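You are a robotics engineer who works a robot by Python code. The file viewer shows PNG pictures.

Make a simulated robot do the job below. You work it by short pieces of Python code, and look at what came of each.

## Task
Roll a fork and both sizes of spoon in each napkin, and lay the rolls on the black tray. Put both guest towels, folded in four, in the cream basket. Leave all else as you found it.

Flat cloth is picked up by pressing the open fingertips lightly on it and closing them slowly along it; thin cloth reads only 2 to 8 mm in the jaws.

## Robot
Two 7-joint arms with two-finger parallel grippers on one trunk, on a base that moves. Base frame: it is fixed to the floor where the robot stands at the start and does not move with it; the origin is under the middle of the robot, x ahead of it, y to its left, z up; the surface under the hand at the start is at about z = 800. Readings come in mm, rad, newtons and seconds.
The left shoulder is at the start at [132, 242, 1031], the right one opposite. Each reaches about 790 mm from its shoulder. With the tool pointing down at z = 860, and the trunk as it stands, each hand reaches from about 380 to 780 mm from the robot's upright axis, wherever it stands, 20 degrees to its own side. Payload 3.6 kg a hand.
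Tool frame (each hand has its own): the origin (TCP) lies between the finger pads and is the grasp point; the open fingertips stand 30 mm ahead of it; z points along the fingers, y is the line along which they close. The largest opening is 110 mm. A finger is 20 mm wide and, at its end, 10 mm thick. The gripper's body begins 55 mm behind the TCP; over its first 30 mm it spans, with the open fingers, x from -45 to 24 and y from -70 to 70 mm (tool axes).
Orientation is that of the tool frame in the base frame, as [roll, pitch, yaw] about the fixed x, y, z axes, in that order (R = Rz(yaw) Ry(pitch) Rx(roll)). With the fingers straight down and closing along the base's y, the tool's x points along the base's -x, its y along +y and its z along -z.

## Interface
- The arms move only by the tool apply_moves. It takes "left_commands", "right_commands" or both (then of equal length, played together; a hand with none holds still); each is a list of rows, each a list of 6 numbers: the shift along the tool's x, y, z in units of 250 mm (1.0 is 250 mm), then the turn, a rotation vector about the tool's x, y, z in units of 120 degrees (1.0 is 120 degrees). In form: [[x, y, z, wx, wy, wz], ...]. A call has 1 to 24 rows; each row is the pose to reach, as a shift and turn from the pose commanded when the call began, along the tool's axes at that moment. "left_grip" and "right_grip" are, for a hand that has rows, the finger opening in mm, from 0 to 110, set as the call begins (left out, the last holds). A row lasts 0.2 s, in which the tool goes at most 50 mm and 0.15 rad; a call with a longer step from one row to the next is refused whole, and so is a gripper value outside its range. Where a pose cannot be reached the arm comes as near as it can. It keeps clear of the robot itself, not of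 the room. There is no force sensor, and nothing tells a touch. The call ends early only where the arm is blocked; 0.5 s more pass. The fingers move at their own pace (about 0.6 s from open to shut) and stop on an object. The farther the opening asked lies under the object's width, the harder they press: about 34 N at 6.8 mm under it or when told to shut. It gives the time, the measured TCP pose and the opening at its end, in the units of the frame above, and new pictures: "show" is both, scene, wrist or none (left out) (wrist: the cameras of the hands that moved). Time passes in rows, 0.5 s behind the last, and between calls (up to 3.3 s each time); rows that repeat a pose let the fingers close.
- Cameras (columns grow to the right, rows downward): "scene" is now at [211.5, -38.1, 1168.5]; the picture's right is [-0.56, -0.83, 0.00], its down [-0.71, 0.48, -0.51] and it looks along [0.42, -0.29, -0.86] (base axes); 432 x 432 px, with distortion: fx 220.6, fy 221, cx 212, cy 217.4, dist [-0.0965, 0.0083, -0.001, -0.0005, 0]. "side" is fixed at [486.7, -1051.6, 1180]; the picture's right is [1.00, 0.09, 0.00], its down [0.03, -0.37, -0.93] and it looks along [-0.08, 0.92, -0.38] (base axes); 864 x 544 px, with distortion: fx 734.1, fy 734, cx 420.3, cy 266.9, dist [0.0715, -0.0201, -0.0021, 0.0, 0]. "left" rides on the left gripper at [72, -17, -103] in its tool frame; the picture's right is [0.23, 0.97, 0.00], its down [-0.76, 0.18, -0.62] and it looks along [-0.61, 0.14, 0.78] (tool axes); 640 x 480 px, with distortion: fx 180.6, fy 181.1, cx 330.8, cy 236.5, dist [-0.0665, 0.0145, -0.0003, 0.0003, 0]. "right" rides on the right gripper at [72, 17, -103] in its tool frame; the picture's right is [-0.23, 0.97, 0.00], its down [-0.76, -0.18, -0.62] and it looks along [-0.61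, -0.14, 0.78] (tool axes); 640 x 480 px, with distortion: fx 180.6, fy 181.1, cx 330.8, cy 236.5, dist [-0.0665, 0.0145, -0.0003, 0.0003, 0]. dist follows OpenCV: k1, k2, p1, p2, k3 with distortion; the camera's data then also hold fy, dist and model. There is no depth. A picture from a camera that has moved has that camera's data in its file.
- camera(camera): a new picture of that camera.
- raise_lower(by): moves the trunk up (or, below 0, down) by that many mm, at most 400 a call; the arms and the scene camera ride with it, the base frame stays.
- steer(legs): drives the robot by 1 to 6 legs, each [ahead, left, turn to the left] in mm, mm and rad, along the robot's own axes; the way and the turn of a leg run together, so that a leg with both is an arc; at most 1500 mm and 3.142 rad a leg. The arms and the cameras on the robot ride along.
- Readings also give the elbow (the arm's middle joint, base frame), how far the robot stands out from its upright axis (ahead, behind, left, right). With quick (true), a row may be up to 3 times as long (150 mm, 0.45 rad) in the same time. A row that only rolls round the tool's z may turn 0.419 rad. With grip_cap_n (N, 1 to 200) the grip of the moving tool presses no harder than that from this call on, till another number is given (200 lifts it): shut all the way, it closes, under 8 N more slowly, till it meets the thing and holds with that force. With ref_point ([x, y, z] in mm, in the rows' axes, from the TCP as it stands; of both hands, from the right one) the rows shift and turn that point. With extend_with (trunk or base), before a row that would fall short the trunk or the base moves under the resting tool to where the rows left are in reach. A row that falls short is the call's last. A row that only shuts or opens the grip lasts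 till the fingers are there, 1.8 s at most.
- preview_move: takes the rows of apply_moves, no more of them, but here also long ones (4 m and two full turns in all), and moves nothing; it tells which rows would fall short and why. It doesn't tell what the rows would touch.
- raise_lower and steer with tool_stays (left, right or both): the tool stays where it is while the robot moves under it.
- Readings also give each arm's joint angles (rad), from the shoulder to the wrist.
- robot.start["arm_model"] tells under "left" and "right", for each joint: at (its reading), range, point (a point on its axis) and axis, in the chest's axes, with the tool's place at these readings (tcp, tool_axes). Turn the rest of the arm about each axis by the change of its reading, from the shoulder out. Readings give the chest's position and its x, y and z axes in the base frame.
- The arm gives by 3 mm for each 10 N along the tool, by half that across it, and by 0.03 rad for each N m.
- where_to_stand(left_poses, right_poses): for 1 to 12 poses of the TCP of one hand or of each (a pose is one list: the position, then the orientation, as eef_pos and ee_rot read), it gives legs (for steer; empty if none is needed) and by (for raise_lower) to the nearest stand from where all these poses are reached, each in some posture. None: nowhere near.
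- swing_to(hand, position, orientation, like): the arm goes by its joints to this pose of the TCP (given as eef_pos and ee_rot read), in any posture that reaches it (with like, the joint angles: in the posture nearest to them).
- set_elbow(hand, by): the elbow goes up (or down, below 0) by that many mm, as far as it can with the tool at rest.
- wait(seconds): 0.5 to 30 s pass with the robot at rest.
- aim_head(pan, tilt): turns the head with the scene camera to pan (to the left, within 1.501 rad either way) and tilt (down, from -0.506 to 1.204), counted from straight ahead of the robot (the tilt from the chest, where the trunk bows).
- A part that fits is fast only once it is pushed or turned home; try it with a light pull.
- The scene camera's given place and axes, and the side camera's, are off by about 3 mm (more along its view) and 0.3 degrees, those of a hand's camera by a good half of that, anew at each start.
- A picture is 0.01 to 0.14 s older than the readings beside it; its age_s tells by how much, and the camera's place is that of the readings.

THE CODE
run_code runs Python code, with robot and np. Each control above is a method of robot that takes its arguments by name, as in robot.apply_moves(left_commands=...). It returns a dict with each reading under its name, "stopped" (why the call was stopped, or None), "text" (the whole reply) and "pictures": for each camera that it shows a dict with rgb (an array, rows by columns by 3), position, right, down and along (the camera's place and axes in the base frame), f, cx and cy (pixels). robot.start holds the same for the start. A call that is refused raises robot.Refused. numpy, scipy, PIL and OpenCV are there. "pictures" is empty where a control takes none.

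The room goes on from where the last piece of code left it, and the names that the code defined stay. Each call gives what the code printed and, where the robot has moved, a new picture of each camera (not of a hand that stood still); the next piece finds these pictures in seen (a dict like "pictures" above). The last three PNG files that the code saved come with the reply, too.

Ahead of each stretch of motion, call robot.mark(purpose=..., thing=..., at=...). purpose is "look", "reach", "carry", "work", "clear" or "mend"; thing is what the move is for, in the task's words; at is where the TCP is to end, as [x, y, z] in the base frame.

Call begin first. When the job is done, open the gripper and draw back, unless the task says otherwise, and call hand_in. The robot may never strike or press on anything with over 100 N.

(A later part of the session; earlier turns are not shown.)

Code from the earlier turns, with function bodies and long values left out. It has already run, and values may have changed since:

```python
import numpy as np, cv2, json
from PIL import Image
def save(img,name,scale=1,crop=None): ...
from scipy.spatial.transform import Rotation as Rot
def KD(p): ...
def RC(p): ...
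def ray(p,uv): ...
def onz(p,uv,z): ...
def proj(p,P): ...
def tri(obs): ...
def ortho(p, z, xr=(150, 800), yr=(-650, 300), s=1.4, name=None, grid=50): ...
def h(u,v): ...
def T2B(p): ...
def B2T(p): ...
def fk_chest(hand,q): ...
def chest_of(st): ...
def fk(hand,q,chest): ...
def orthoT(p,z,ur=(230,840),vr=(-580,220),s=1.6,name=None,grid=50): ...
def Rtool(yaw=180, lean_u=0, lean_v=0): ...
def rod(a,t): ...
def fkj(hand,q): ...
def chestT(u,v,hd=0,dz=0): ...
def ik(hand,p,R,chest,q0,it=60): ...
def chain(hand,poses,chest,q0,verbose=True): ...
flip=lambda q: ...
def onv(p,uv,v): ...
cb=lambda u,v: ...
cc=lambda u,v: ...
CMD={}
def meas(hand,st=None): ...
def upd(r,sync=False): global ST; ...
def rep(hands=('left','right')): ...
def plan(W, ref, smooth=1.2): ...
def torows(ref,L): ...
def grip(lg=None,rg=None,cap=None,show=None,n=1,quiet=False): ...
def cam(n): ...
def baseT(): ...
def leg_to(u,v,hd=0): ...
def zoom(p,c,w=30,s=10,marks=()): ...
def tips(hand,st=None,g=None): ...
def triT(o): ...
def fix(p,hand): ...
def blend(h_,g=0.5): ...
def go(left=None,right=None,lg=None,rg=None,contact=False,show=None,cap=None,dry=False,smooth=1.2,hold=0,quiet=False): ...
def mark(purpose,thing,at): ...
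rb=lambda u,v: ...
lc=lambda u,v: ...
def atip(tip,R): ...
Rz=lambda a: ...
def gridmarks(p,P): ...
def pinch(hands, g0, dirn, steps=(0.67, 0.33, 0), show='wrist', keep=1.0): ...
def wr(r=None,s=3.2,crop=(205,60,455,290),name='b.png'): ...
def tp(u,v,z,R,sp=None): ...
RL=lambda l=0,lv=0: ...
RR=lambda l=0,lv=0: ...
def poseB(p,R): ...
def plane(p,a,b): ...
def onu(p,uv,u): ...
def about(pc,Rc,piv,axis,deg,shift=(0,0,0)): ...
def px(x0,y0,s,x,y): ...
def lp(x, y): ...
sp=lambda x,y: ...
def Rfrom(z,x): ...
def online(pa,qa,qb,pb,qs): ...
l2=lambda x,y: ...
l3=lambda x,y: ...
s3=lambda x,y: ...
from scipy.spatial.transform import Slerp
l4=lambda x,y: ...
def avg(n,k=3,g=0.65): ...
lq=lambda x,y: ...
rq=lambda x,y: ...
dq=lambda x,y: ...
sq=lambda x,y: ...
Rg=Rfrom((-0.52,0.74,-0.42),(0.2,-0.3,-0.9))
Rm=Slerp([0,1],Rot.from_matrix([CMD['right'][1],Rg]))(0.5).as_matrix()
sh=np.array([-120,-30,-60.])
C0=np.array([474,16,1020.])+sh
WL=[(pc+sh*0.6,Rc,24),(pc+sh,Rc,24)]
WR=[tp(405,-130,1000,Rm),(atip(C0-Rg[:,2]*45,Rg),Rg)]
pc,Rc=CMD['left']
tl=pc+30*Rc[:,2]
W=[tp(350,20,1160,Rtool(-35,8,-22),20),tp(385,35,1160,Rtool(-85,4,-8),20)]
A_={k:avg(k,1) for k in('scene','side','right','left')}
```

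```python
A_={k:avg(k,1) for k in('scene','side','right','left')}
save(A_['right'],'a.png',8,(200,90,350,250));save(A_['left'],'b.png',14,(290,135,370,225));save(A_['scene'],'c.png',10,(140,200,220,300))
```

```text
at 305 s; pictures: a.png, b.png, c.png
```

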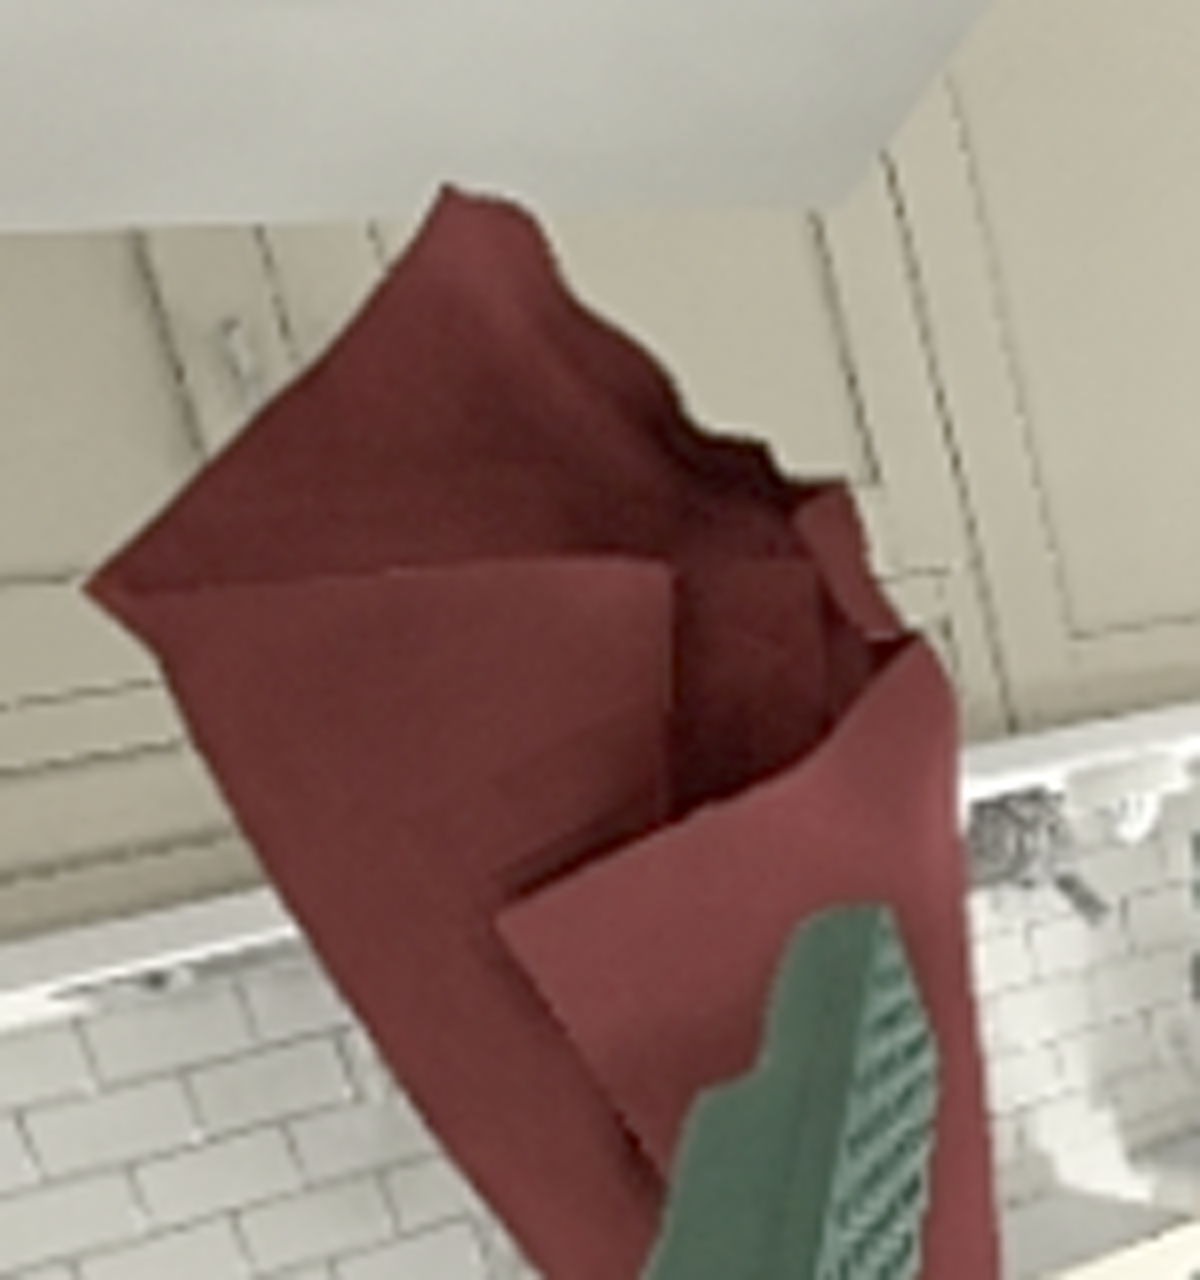

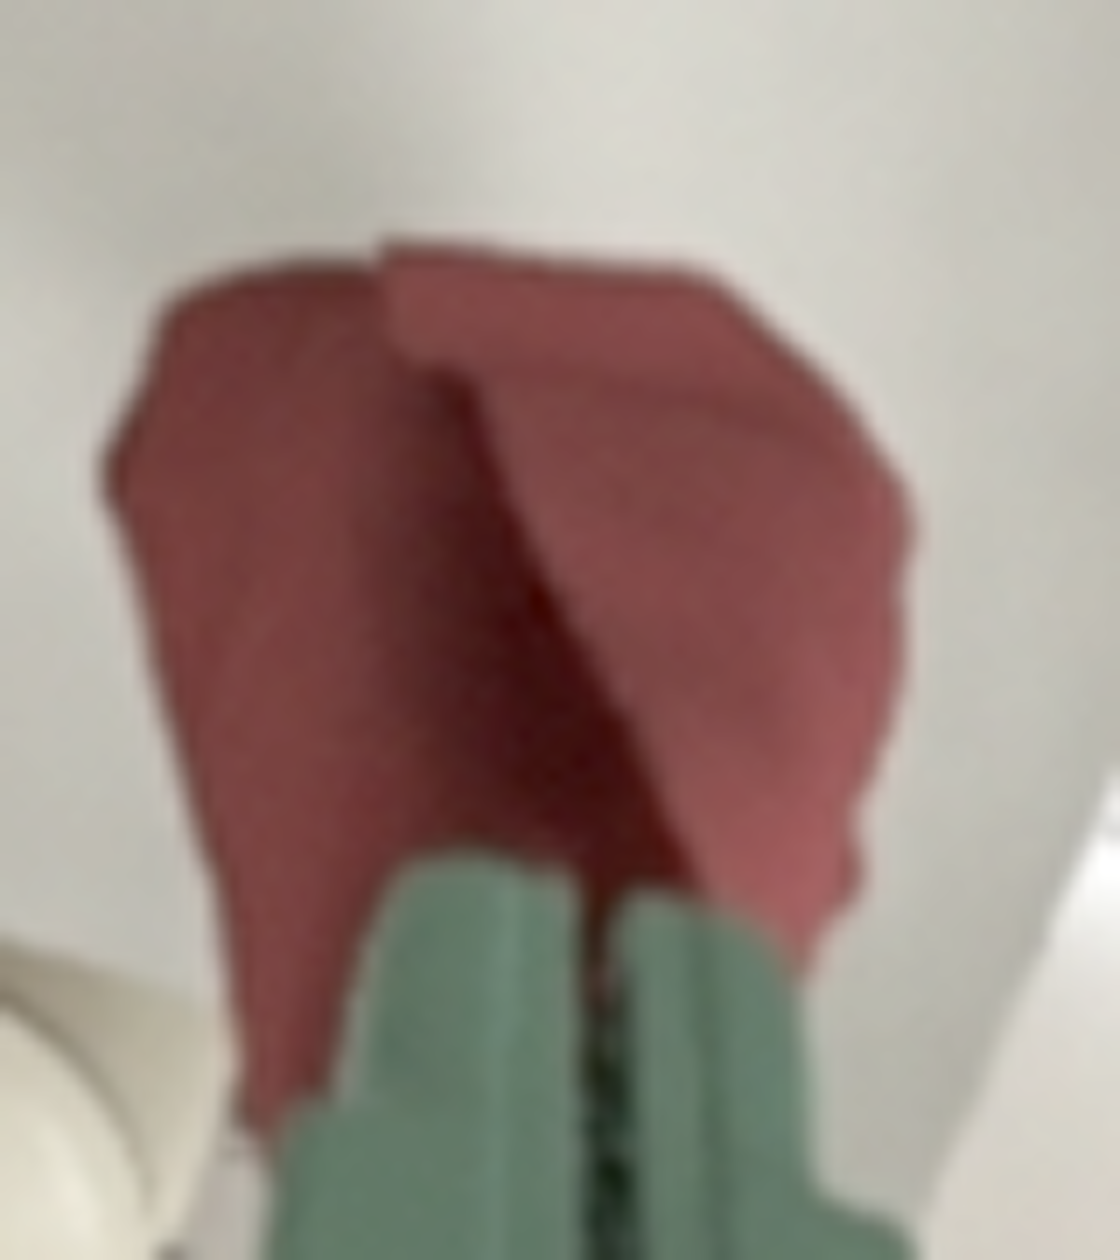

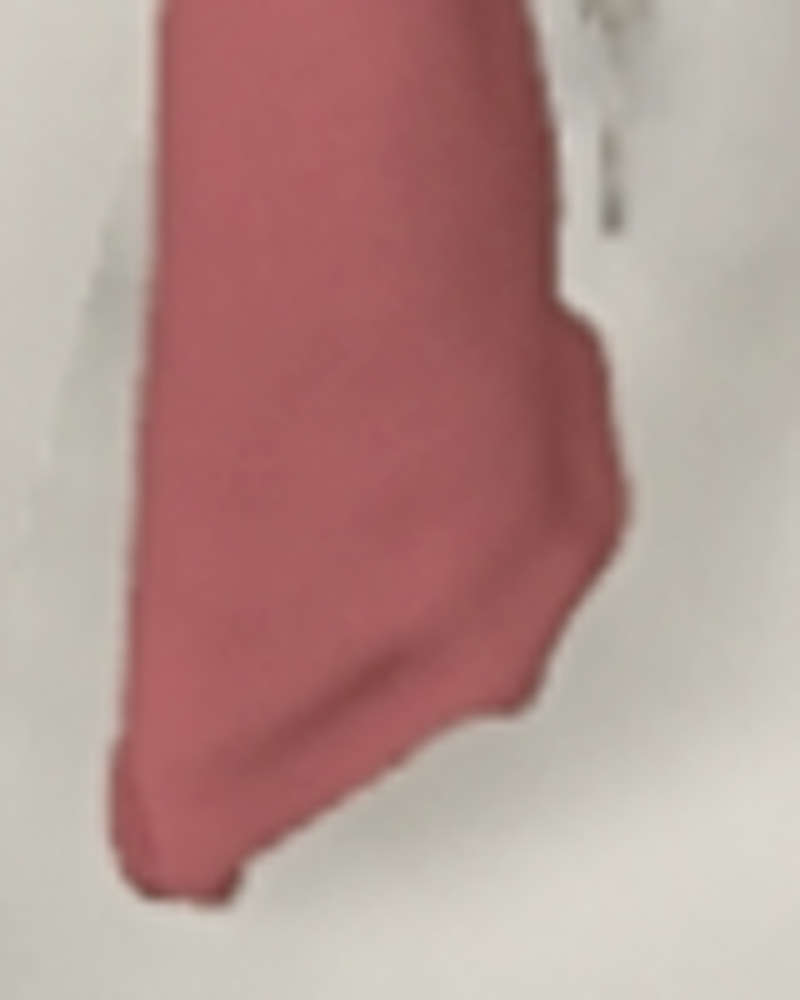

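```python
rq=lambda x,y:px(200,90,8,x,y);lq=lambda x,y:px(290,135,14,x,y);sq=lambda x,y:px(140,200,10,x,y)
print('corner',triT([(A_['right'],rq(497,913)),(A_['left'],lq(380,243))]),triT([(A_['right'],rq(497,913)),(A_['scene'],sq(595,322))]))
print('mid',triT([(A_['right'],rq(810,765)),(A_['left'],lq(700,268))]),triT([(A_['right'],rq(810,765)),(A_['scene'],sq(630,510))]))
print('fold',triT([(A_['right'],rq(920,637)),(A_['left'],lq(915,510))]),triT([(A_['right'],rq(920,637)),(A_['scene'],sq(525,712))]))
print('far fold',triT([(A_['right'],rq(85,590)),(A_['left'],lq(103,470))]))
for b in [(380,265),(450,262),(300,258)]:print('inner',triT([(A_['right'],rq(670,570)),(A_['left'],lq(*b))]))
```

```text
corner (array([422.1,  19.1, 963.4]), [0.3, 0.3]) (array([422.2,  23.1, 963.7]), [0.6, 0.6])
mid (array([381.1,   9.2, 953.6]), [1.9, 1.9]) (array([378.4,  14.6, 954.2]), [1.7, 1.7])
fold (array([345.2,  31.9, 935.6]), [2.3, 2.3]) (array([346.4,  34.9, 935.2]), [0.2, 0.2])
far fold (array([457.6,  68.8, 904.4]), [1.0, 1.0])
inner (array([406.6,  19.5, 927.1]), [17.7, 17.7])
inner (array([402.1,  18. , 926.3]), [12.9, 12.9])
inner (array([412. ,  20. , 928.6]), [23.1, 23.1])
at 305 s; pictures: none, as the robot has not moved
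```

```python
pc,Rc=CMD['left'];sh=np.array([-80,-20,-10.]);C0=np.array([422,21,963.])+sh
Rg=Rz(5)@Rtool(0,-36,6)
Rm=Slerp([0,1],Rot.from_matrix([CMD['right'][1],Rg]))(0.5).as_matrix()
WL=[(pc+sh*0.65,Rc,20),(pc+sh,Rc,20)]
pre=C0-Rg[:,2]*32+[0,-5,0]
WR=[tp(392,-45,985,Rm),(atip(pre,Rg),Rg)]
print(atip(pre,Rg)-190*Rg[:,2])
go(left=WL,right=WR,dry=True)
r=go(left=WL,right=WR,rg=26,hold=3)
A_={k:avg(k,1) for k in('scene','side','right','left')}
save(A_['right'],'a.png',6,(240,60,460,270));save(A_['left'],'b.png',6,(220,60,420,260));save(A_['scene'],'c.png',4,(100,80,350,360))
```

```text
[ 491.41556375  -12.3196909  1155.75544889]
10 rows; every row is in reach
time_s: 307.7
left_eef_pos: [350.7, -6.6, 1182.1]
left_ee_rot: [-3.085, -0.143, -1.589]
left_grip_width: 2.0
left_joint angles: [2.145, 0.318, -1.213, 1.639, 2.794, -2.339, -2.29]
left_elbow: [317.3, 279.9, 1245.7]
right_eef_pos: [395.8, -104.6, 998.4]
right_ee_rot: [-2.982, 0.986, -0.604]
right_grip_width: 25.7
right_joint angles: [1.625, 0.401, -1.36, 1.178, -1.501, 2.142, 0.723]
right_elbow: [260.3, -368.8, 1081.9]
left joints allow a turn about the tool's z of: [0.873, -5.76]
right joints allow a turn about the tool's z of: [2.269, -3.665]
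trunk travel left (down, up): [-240.0, 523.0]
robot x, y, heading: [-89.6, 9.4, -0.108]
stands out: [679.0, 307.0, 382.0, 411.0]
chest position: [-16.5, 2.0, 1127.3]
chest axes: [[0.9724, -0.1081, -0.2066], [0.1104, 0.9939, -0.0001], [0.2054, -0.0227, 0.9784]]
head pan, tilt: [-0.002, 0.721]
stopped in row 5 (right hand): the arm was blocked; the commanded pose is now the measured one
left T [ 349.5   29.8 1182.1] d [46.6 10.6  2.5] da 0.2 grip 2.0 q [ 2.14  0.32 -1.21  1.64  2.79 -2.34 -2.29] elb [ 287.  311. 1246.]
right T [404.5 -63.  998.4] d [ 25.7 -57.   -4.5] da 44.2 grip 25.7 q [ 1.62  0.4  -1.36  1.18 -1.5   2.14  0.72] elb [ 297. -340. 1082.]
STOPPED stopped in row 5 (right hand): the arm was blocked; the commanded pose is now the measured one
Traceback (most recent call last):
  File "code124", line 9, in <module>
    r=go(left=WL,right=WR,rg=26,hold=3)
  File "code14", line 27, in go
    print(r['text']);rep(W);raise RuntimeError('move ended short')
                            ^^^^^^^^^^^^^^^^^^^^^^^^^^^^^^^^^^^^^^
RuntimeError: move ended short
at 308 s; pictures: scene, right, left, side
```

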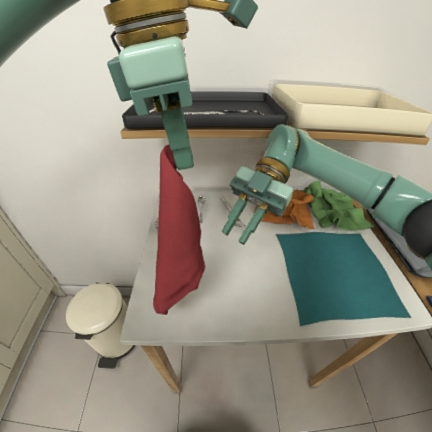

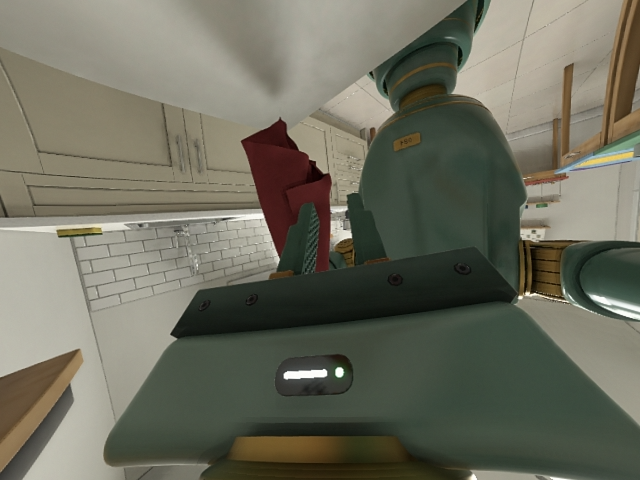

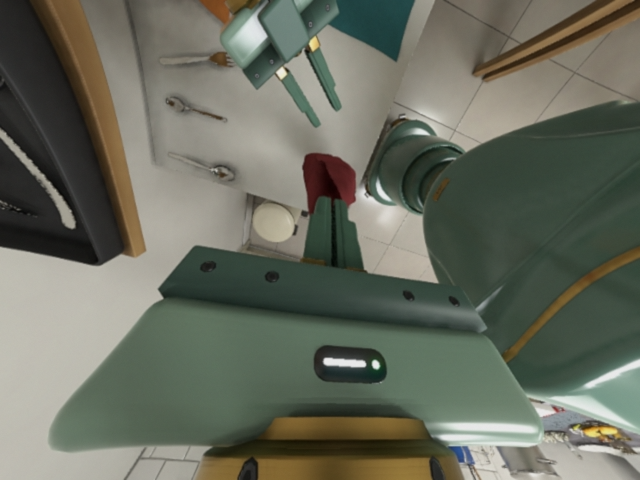

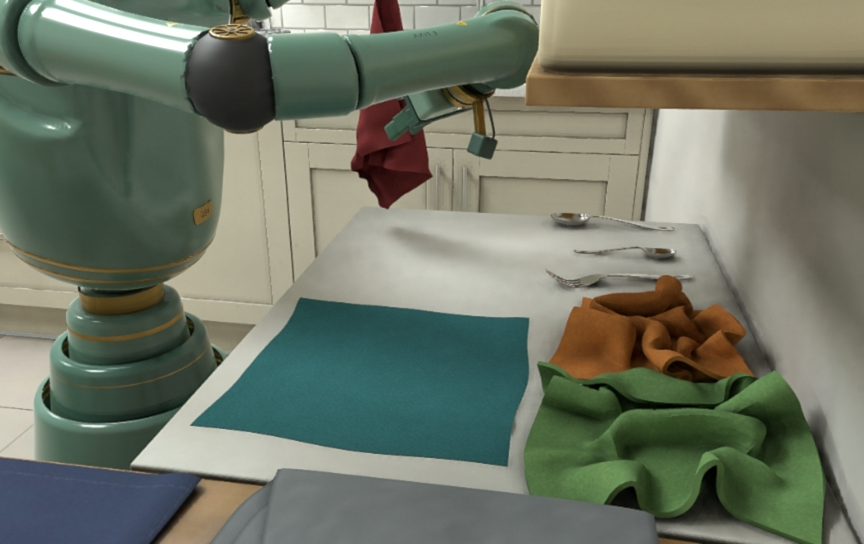

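```python
for h_ in('left','right'): CMD[h_]=meas(h_)
p,R=meas('right');print('wrist',(p-190*R[:,2]).round(),R[:,2].round(2))
print('planned mid wrist',(atip((392,-45,985),Rm)-190*Rm[:,2]).round())
N_={k:avg(k,1,1) for k in('scene','side')}
d=np.abs(N_['scene']['rgb'].astype(int)-(255*(A_['scene']['rgb']/255.)**(1/0.65)).astype(int)).max(2)
Image.fromarray(np.vstack([cv2.resize(N_['scene']['rgb'][70:160,110:432],None,fx=4,fy=4),cv2.resize(np.dstack([np.clip(d*4,0,255).astype(np.uint8)]*3)[70:160,110:432],None,fx=4,fy=4)])).save('a.png')
save(N_['side'],'b.png',4,(380,0,640,180))
print(robot.start['arm_model']['right']['range'],robot.start['arm_model']['left']['range'])
```

```text
wrist [ 527. -165. 1102.] [-0.65  0.53 -0.55]
planned mid wrist [ 540. -134. 1121.]
[[-1.15192, 2.96706], [-0.40143, 2.56563], [-2.56563, 2.56563], [0.03491, 2.51327], [-2.86234, 2.86234], [-2.86234, 2.86234], [-3.00197, 3.00197]] [[-1.15192, 2.96706], [-0.40143, 2.56563], [-2.56563, 2.56563], [0.03491, 2.51327], [-2.86234, 2.86234], [-2.86234, 2.86234], [-3.00197, 3.00197]]
at 311 s; pictures: a.png, b.png
```

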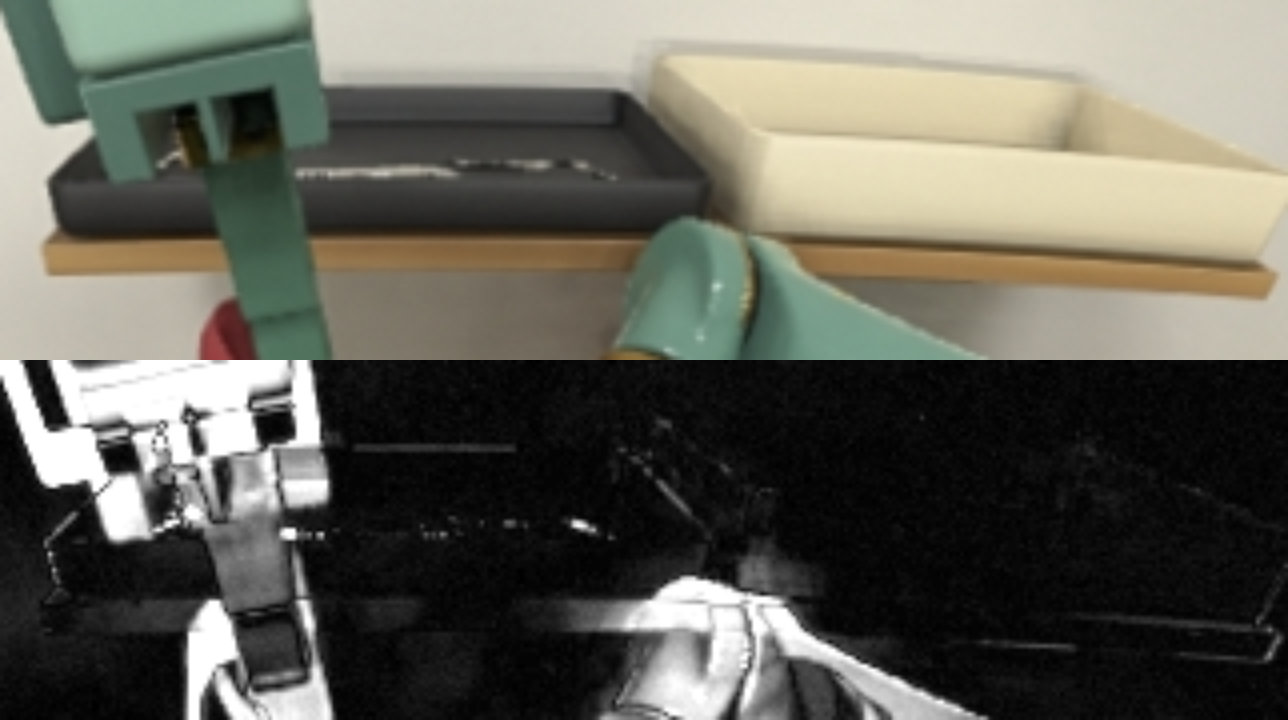

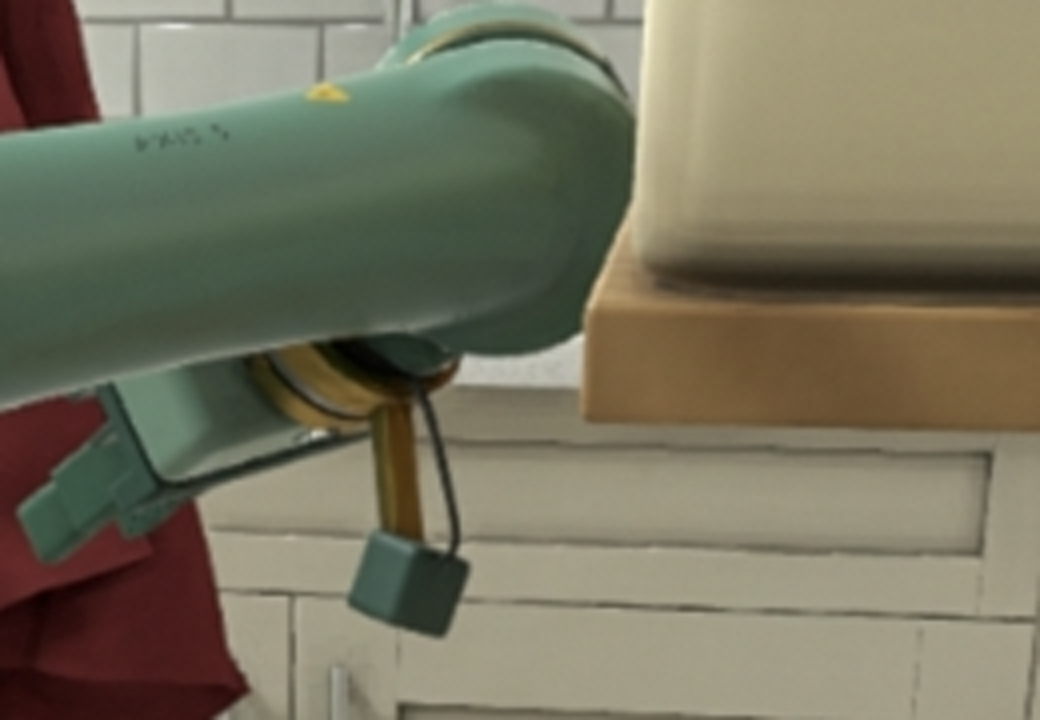

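```python
OBS={'shelf':((572,-525,1104),(830,195,1122)),'wall':((820,-2000,0),(900,2000,2500)),'table':((265,-1200,770),(820,185,800)),
 'tray front':((578,-176,1122),(590,180,1150)),'tray back':((800,-176,1122),(812,180,1150)),'tray left':((578,168,1122),(812,180,1150)),'tray right':((578,-176,1122),(812,-164,1150)),
 'basket front':((583,-500,1122),(594,-185,1177)),'basket back':((795,-500,1122),(806,-185,1177)),'basket left':((583,-196,1122),(806,-185,1177)),'basket right':((583,-500,1122),(806,-489,1177))}
def handpts(h_):
    s=-1 if h_=='left' else 1
    Pn=[('wrist',(0,0,-190),56),('flange',(0,0,-140),45),('camera',(76,17*s,-108),20)]
    Pn+=[('body',(x,y,z),4) for x in(-20,20) for y in(-68,-34,0,34,68) for z in(-58,-85,-112)]+[('box',(-42,y,z),4) for y in(-18,18) for z in(-58,-100)]
    return [a for a,b,c in Pn],np.array([b for a,b,c in Pn],float),np.array([c for a,b,c in Pn],float)
def clear(PL):
    out={}
    for h_,L in PL.items():
        nm,Q,rad=handpts(h_);best=(1e9,)
        for i,(p,R) in enumerate(L):
            X=p+Q@R.T
            for on,(lo,hi) in OBS.items():
                d=np.linalg.norm(np.maximum(np.maximum(np.array(lo)-X,X-np.array(hi)),0),axis=1)-rad;k=d.argmin()
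                if d[k]<best[0]:best=(round(float(d[k]),1),nm[k],on,i)
        out[h_]=best
    return out
_go0=globals().get('_go0',go)
def go(left=None,right=None,margin=6,**kw):
    W={h_:w for h_,w in(('left',left),('right',right)) if w is not None}
    ref={h_:(CMD[h_] if kw.get('contact') else blend(h_)) for h_ in W}
    c=clear(plan(W,ref,kw.get('smooth',1.2)))
    bad=min(v[0] for v in c.values())<margin
    if bad or kw.get('dry'): print('clearance',c)
    if bad and not kw.get('dry'): raise RuntimeError('too near the furniture, nothing moved')
    return _go0(left=left,right=right,**kw)
pr,Rr=CMD['right']
Rm=Slerp([0,1],Rot.from_matrix([Rr,Rg]))(0.5).as_matrix()
WL=[(CMD['left'][0]+[-25,-5,0],Rc,20),(pc+sh,Rc,20),(pc+sh,Rc,20)]
WR=[(pr+[-30,-5,0],Rr,20),tp(358,-48,985,Rm),(atip(pre,Rg),Rg)]
PL=go(left=WL,right=WR,dry=True)
print([int((p-190*R[:,2])[0]) for p,R in PL['right']])
```

```text
clearance {'left': (190.8, 'body', 'tray front', 0), 'right': (-3.8, 'wrist', 'shelf', 0)}
9 rows; every row is in reach
[519, 503, 501, 505, 506, 504, 500, 494, 491]
at 313 s; pictures: scene, side
```

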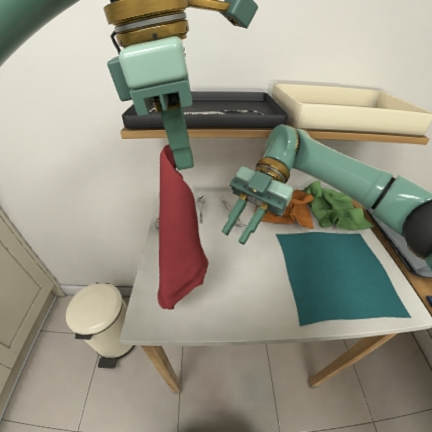

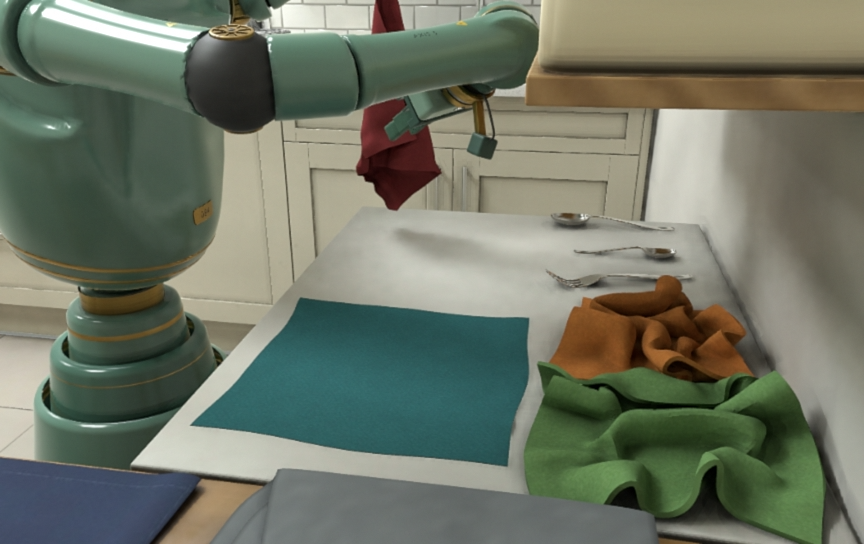

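```python
r=go(left=WL,right=WR,rg=26,hold=4,margin=-5)
A_={k:avg(k,1) for k in('scene','side','right','left')}
save(A_['right'],'a.png',6,(240,60,460,270));save(A_['left'],'b.png',6,(220,60,420,260));save(A_['scene'],'c.png',4,(100,80,350,360))
```

```text
left T [ 302.5   20.1 1180.7] d [-0.4  0.9  1.1] da 0.2 grip 2.0 q [ 2.18  0.32 -1.21  1.78  2.81 -2.26 -2.19] elb [ 279.  314. 1250.]
right T [ 379.1   -7.2 1003.8] d [ 0.3 -1.2  0.9] da 0.4 grip 25.7 q [ 1.9   0.08 -1.67  1.09 -1.73  2.35  0.08] elb [ 311. -242. 1159.]
at 316 s; pictures: scene, right, left, side, a.png, b.png, c.png
```

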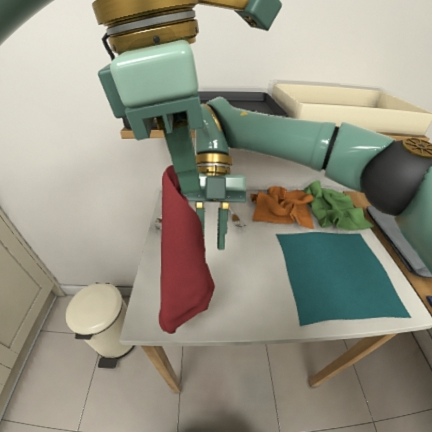

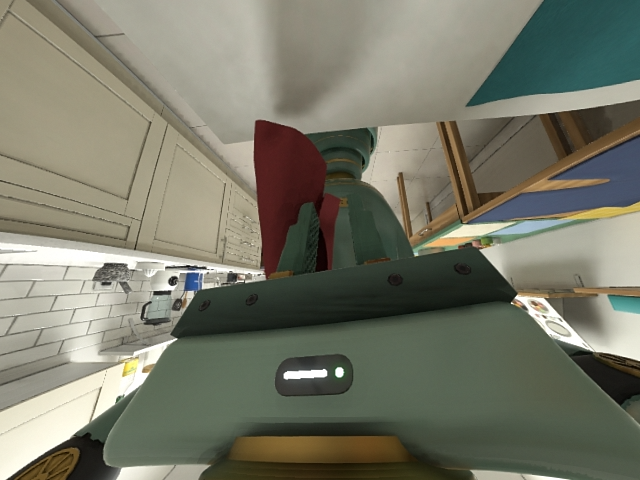

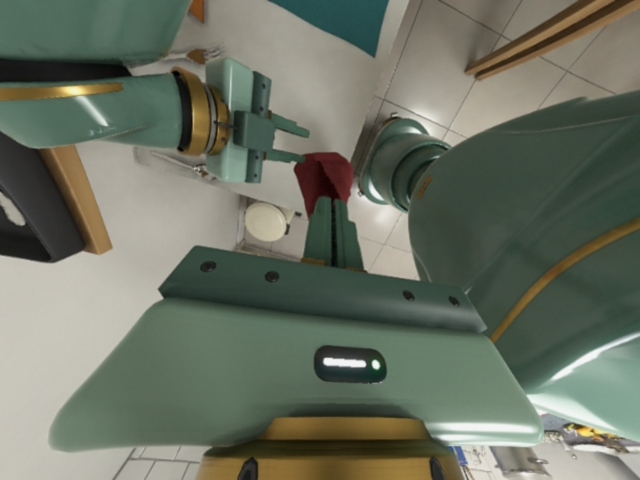

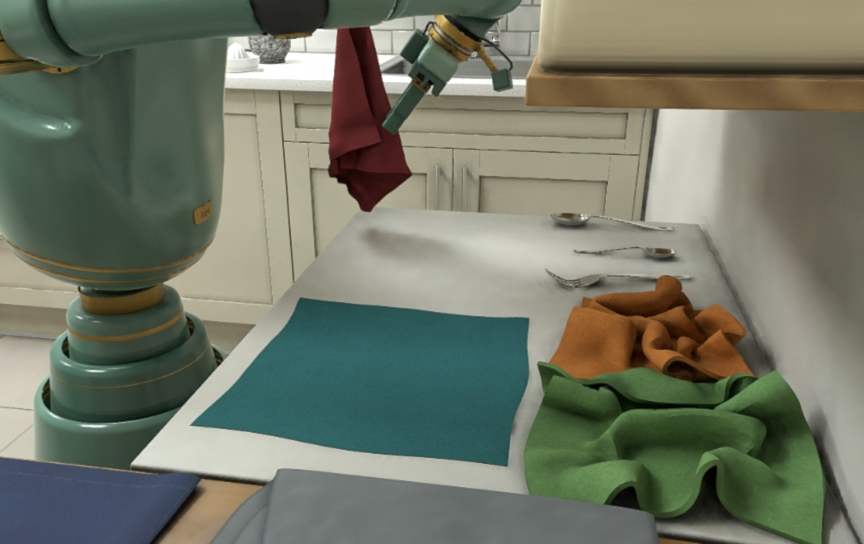

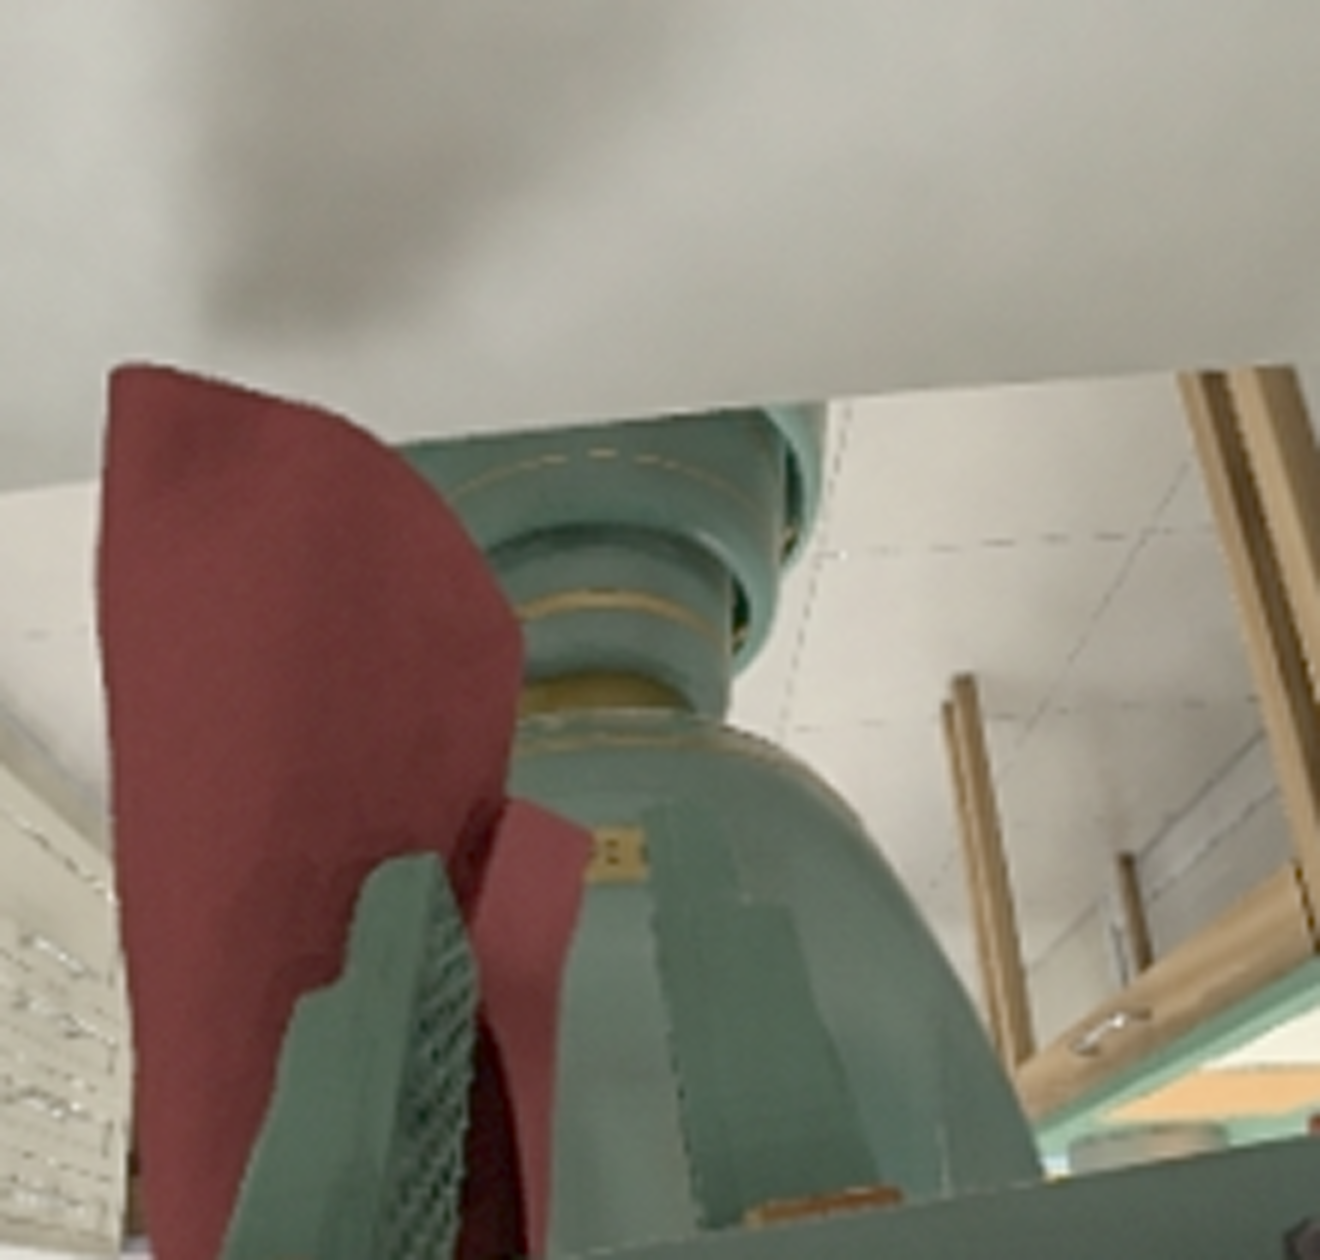

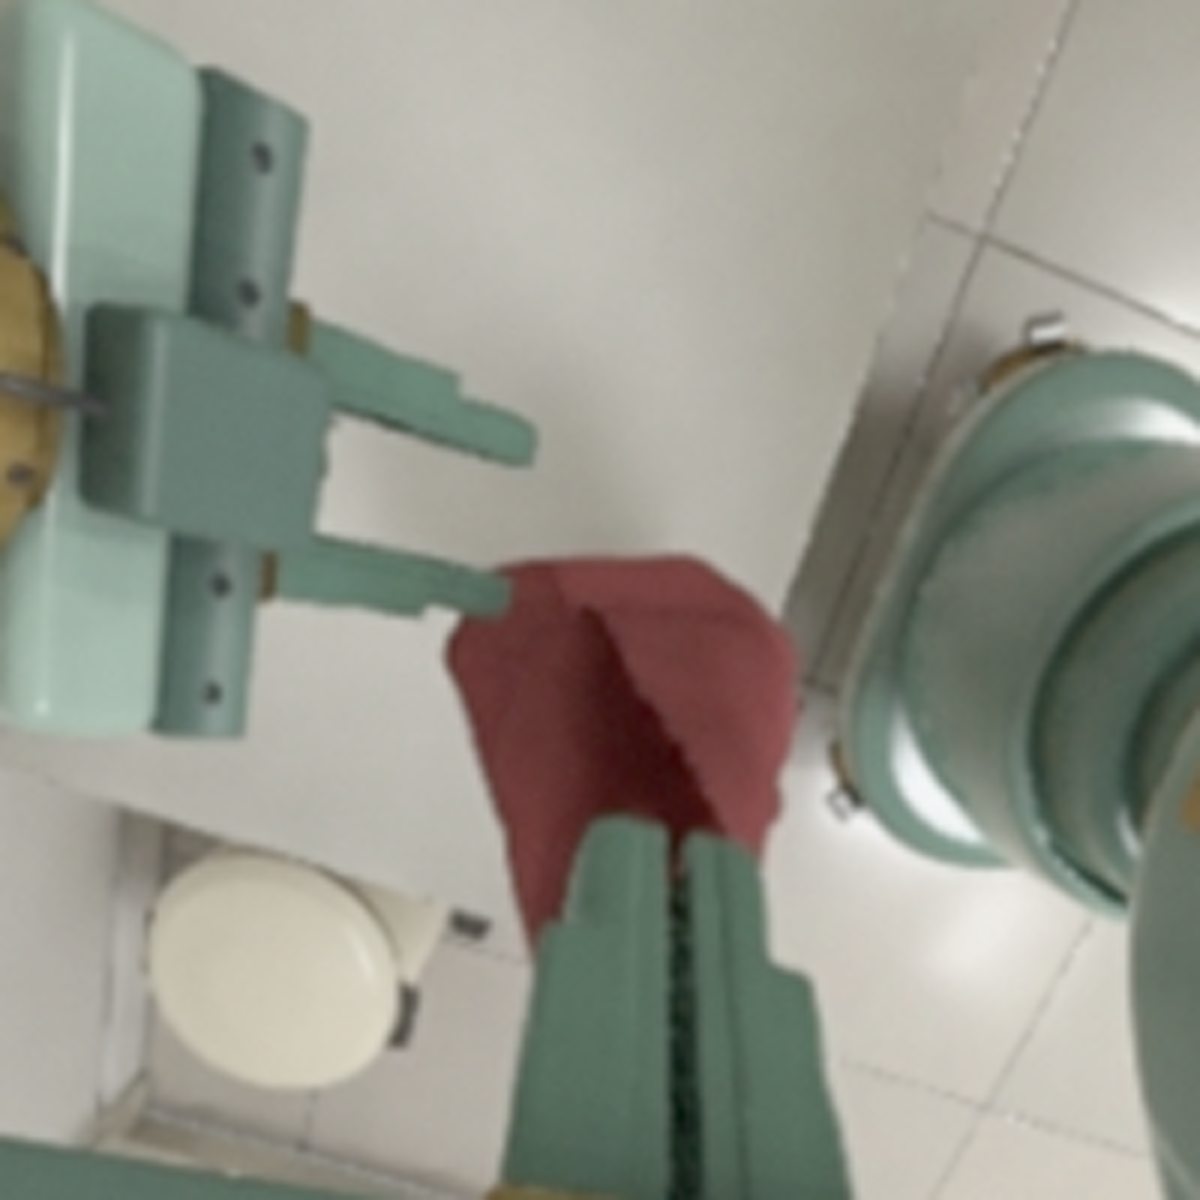

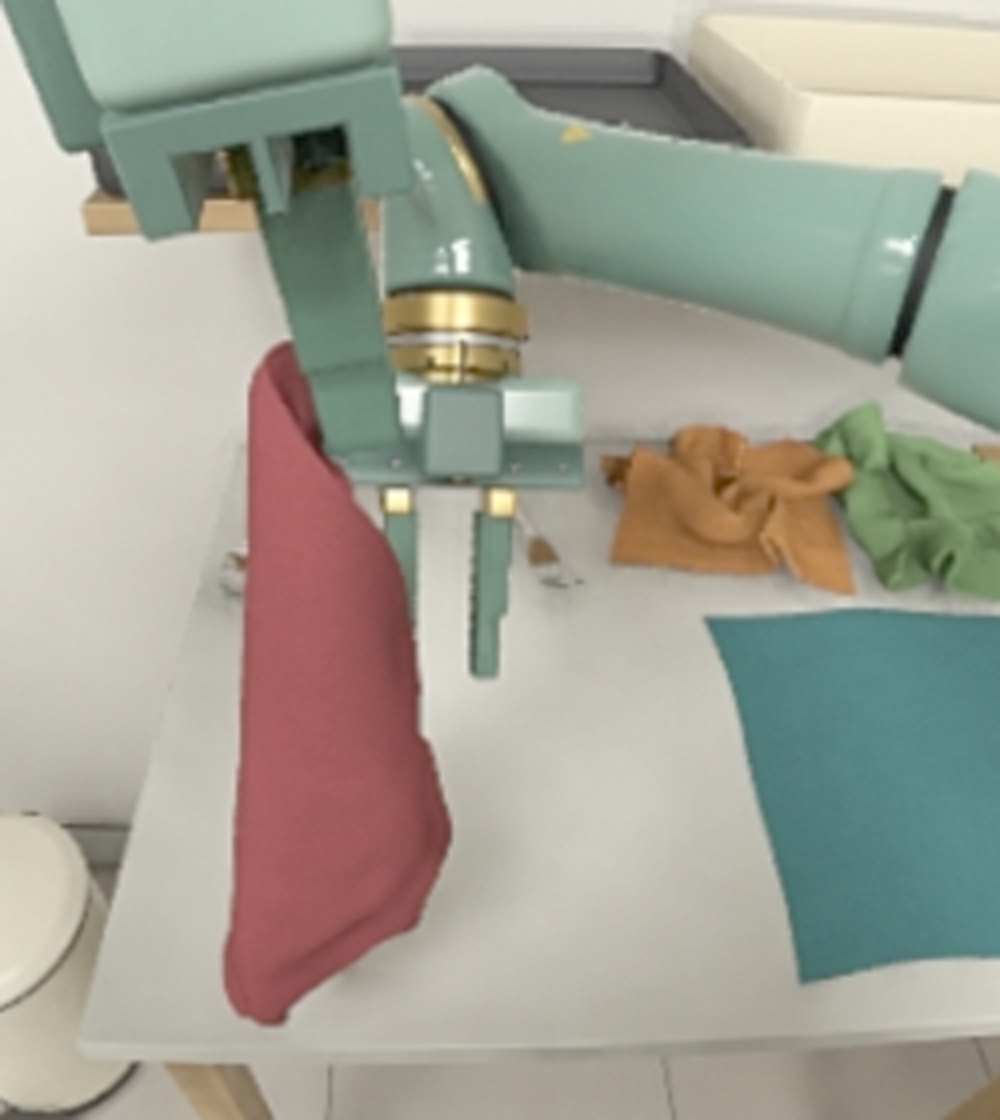

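```python
A_={k:avg(k,1) for k in('side','right','left')}
save(A_['right'],'a.png',12,(290,160,380,260));save(A_['side'],'b.png',10,(320,100,420,190))
```

```text
at 319 s; pictures: a.png, b.png
```

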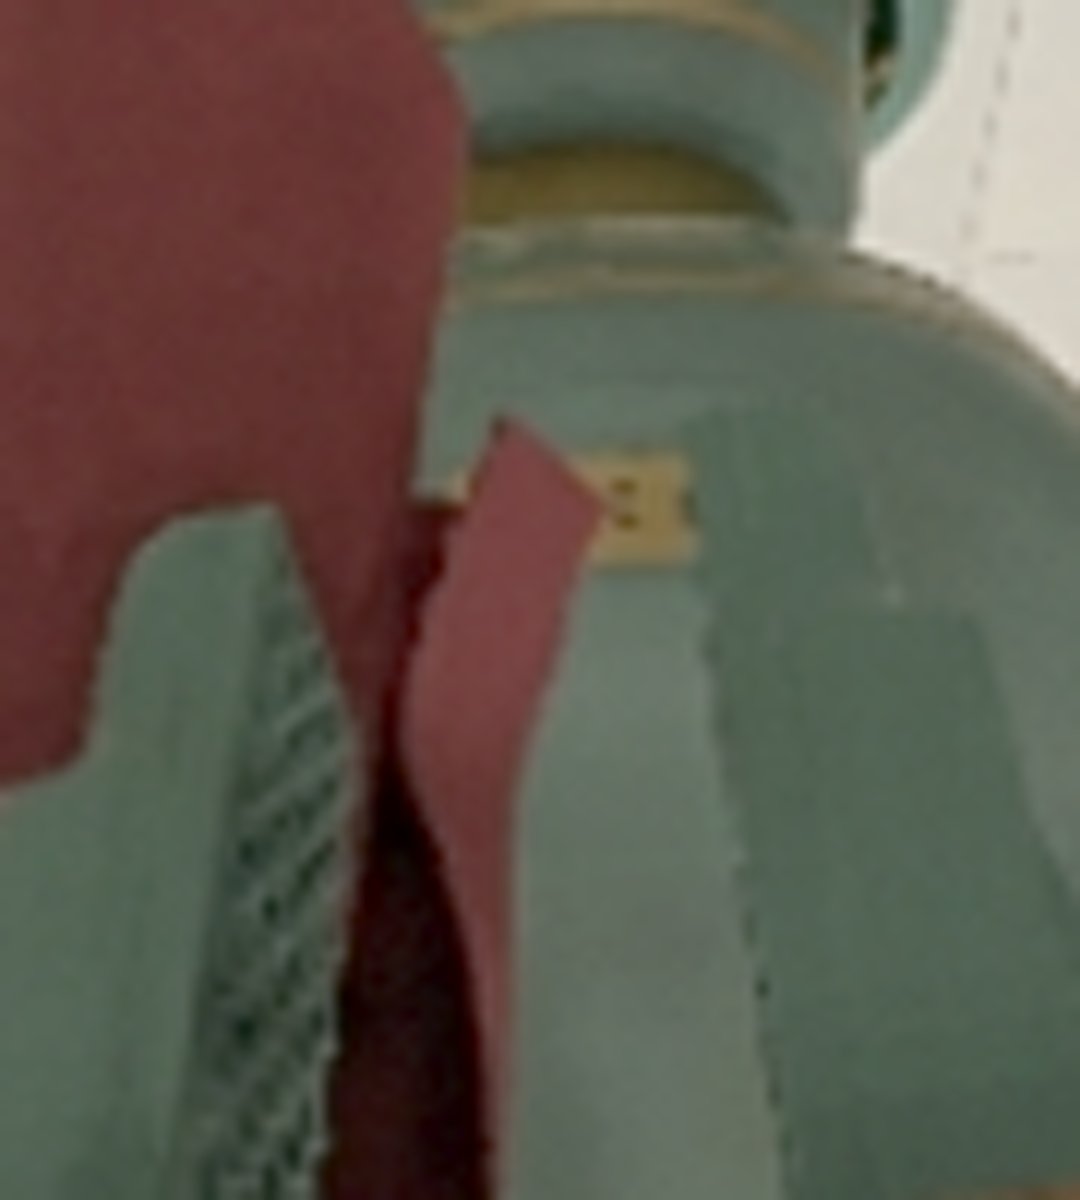

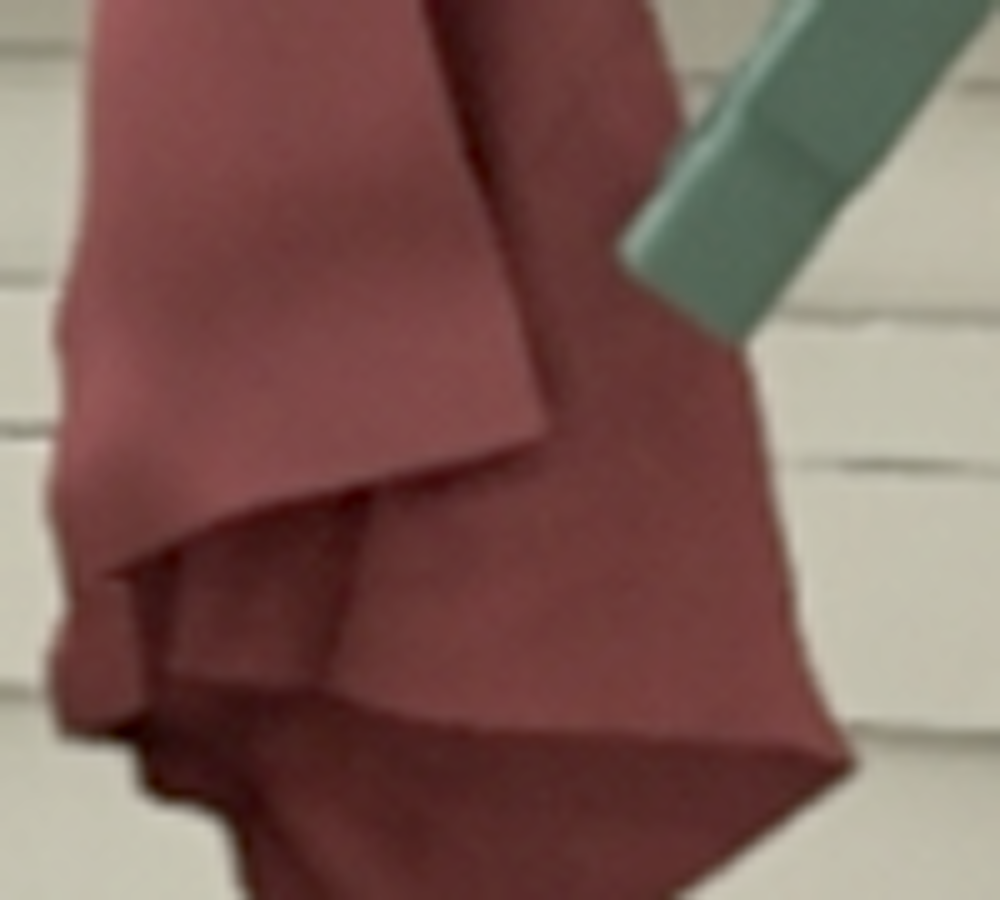

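```python
X,e=triT([(A_['right'],px(290,160,12,505,415)),(A_['side'],px(320,100,10,548,430))]);pr,Rr=meas('right');Xt=Rr.T@(X-pr);print(X,e,Xt.round(1))
go(right=[(pr+Rr@np.array([Xt[0]-3,-2,Xt[2]-30+15]),Rr,14)])
r=grip(rg=0,cap=25,n=2,show='both')
A_={k:avg(k,1) for k in('side','right','left')}
save(A_['right'],'a.png',6,(240,60,460,270));save(A_['side'],'b.png',8,(310,80,440,220));save(A_['left'],'c.png',6,(220,60,420,260))
```

```text
[337.3  -3.  953.5] [0.5, 0.5] [-3.1 -2.7 65.4]
right T [342.9  -6.8 966.6] d [-1.1 -2.3 -0.6] da 0.1 grip 25.7 q [ 1.78  0.16 -1.59  1.32 -1.73  2.21  0.31] elb [ 315. -263. 1124.]
right T [344.2  -5.4 967.9] d [ 0.3 -0.9  0.7] da 0.3 grip 2.1 q [ 1.79  0.15 -1.6   1.31 -1.73  2.21  0.3 ] elb [ 317. -265. 1125.]
at 322 s; pictures: scene, right, side, a.png, b.png, c.png
```

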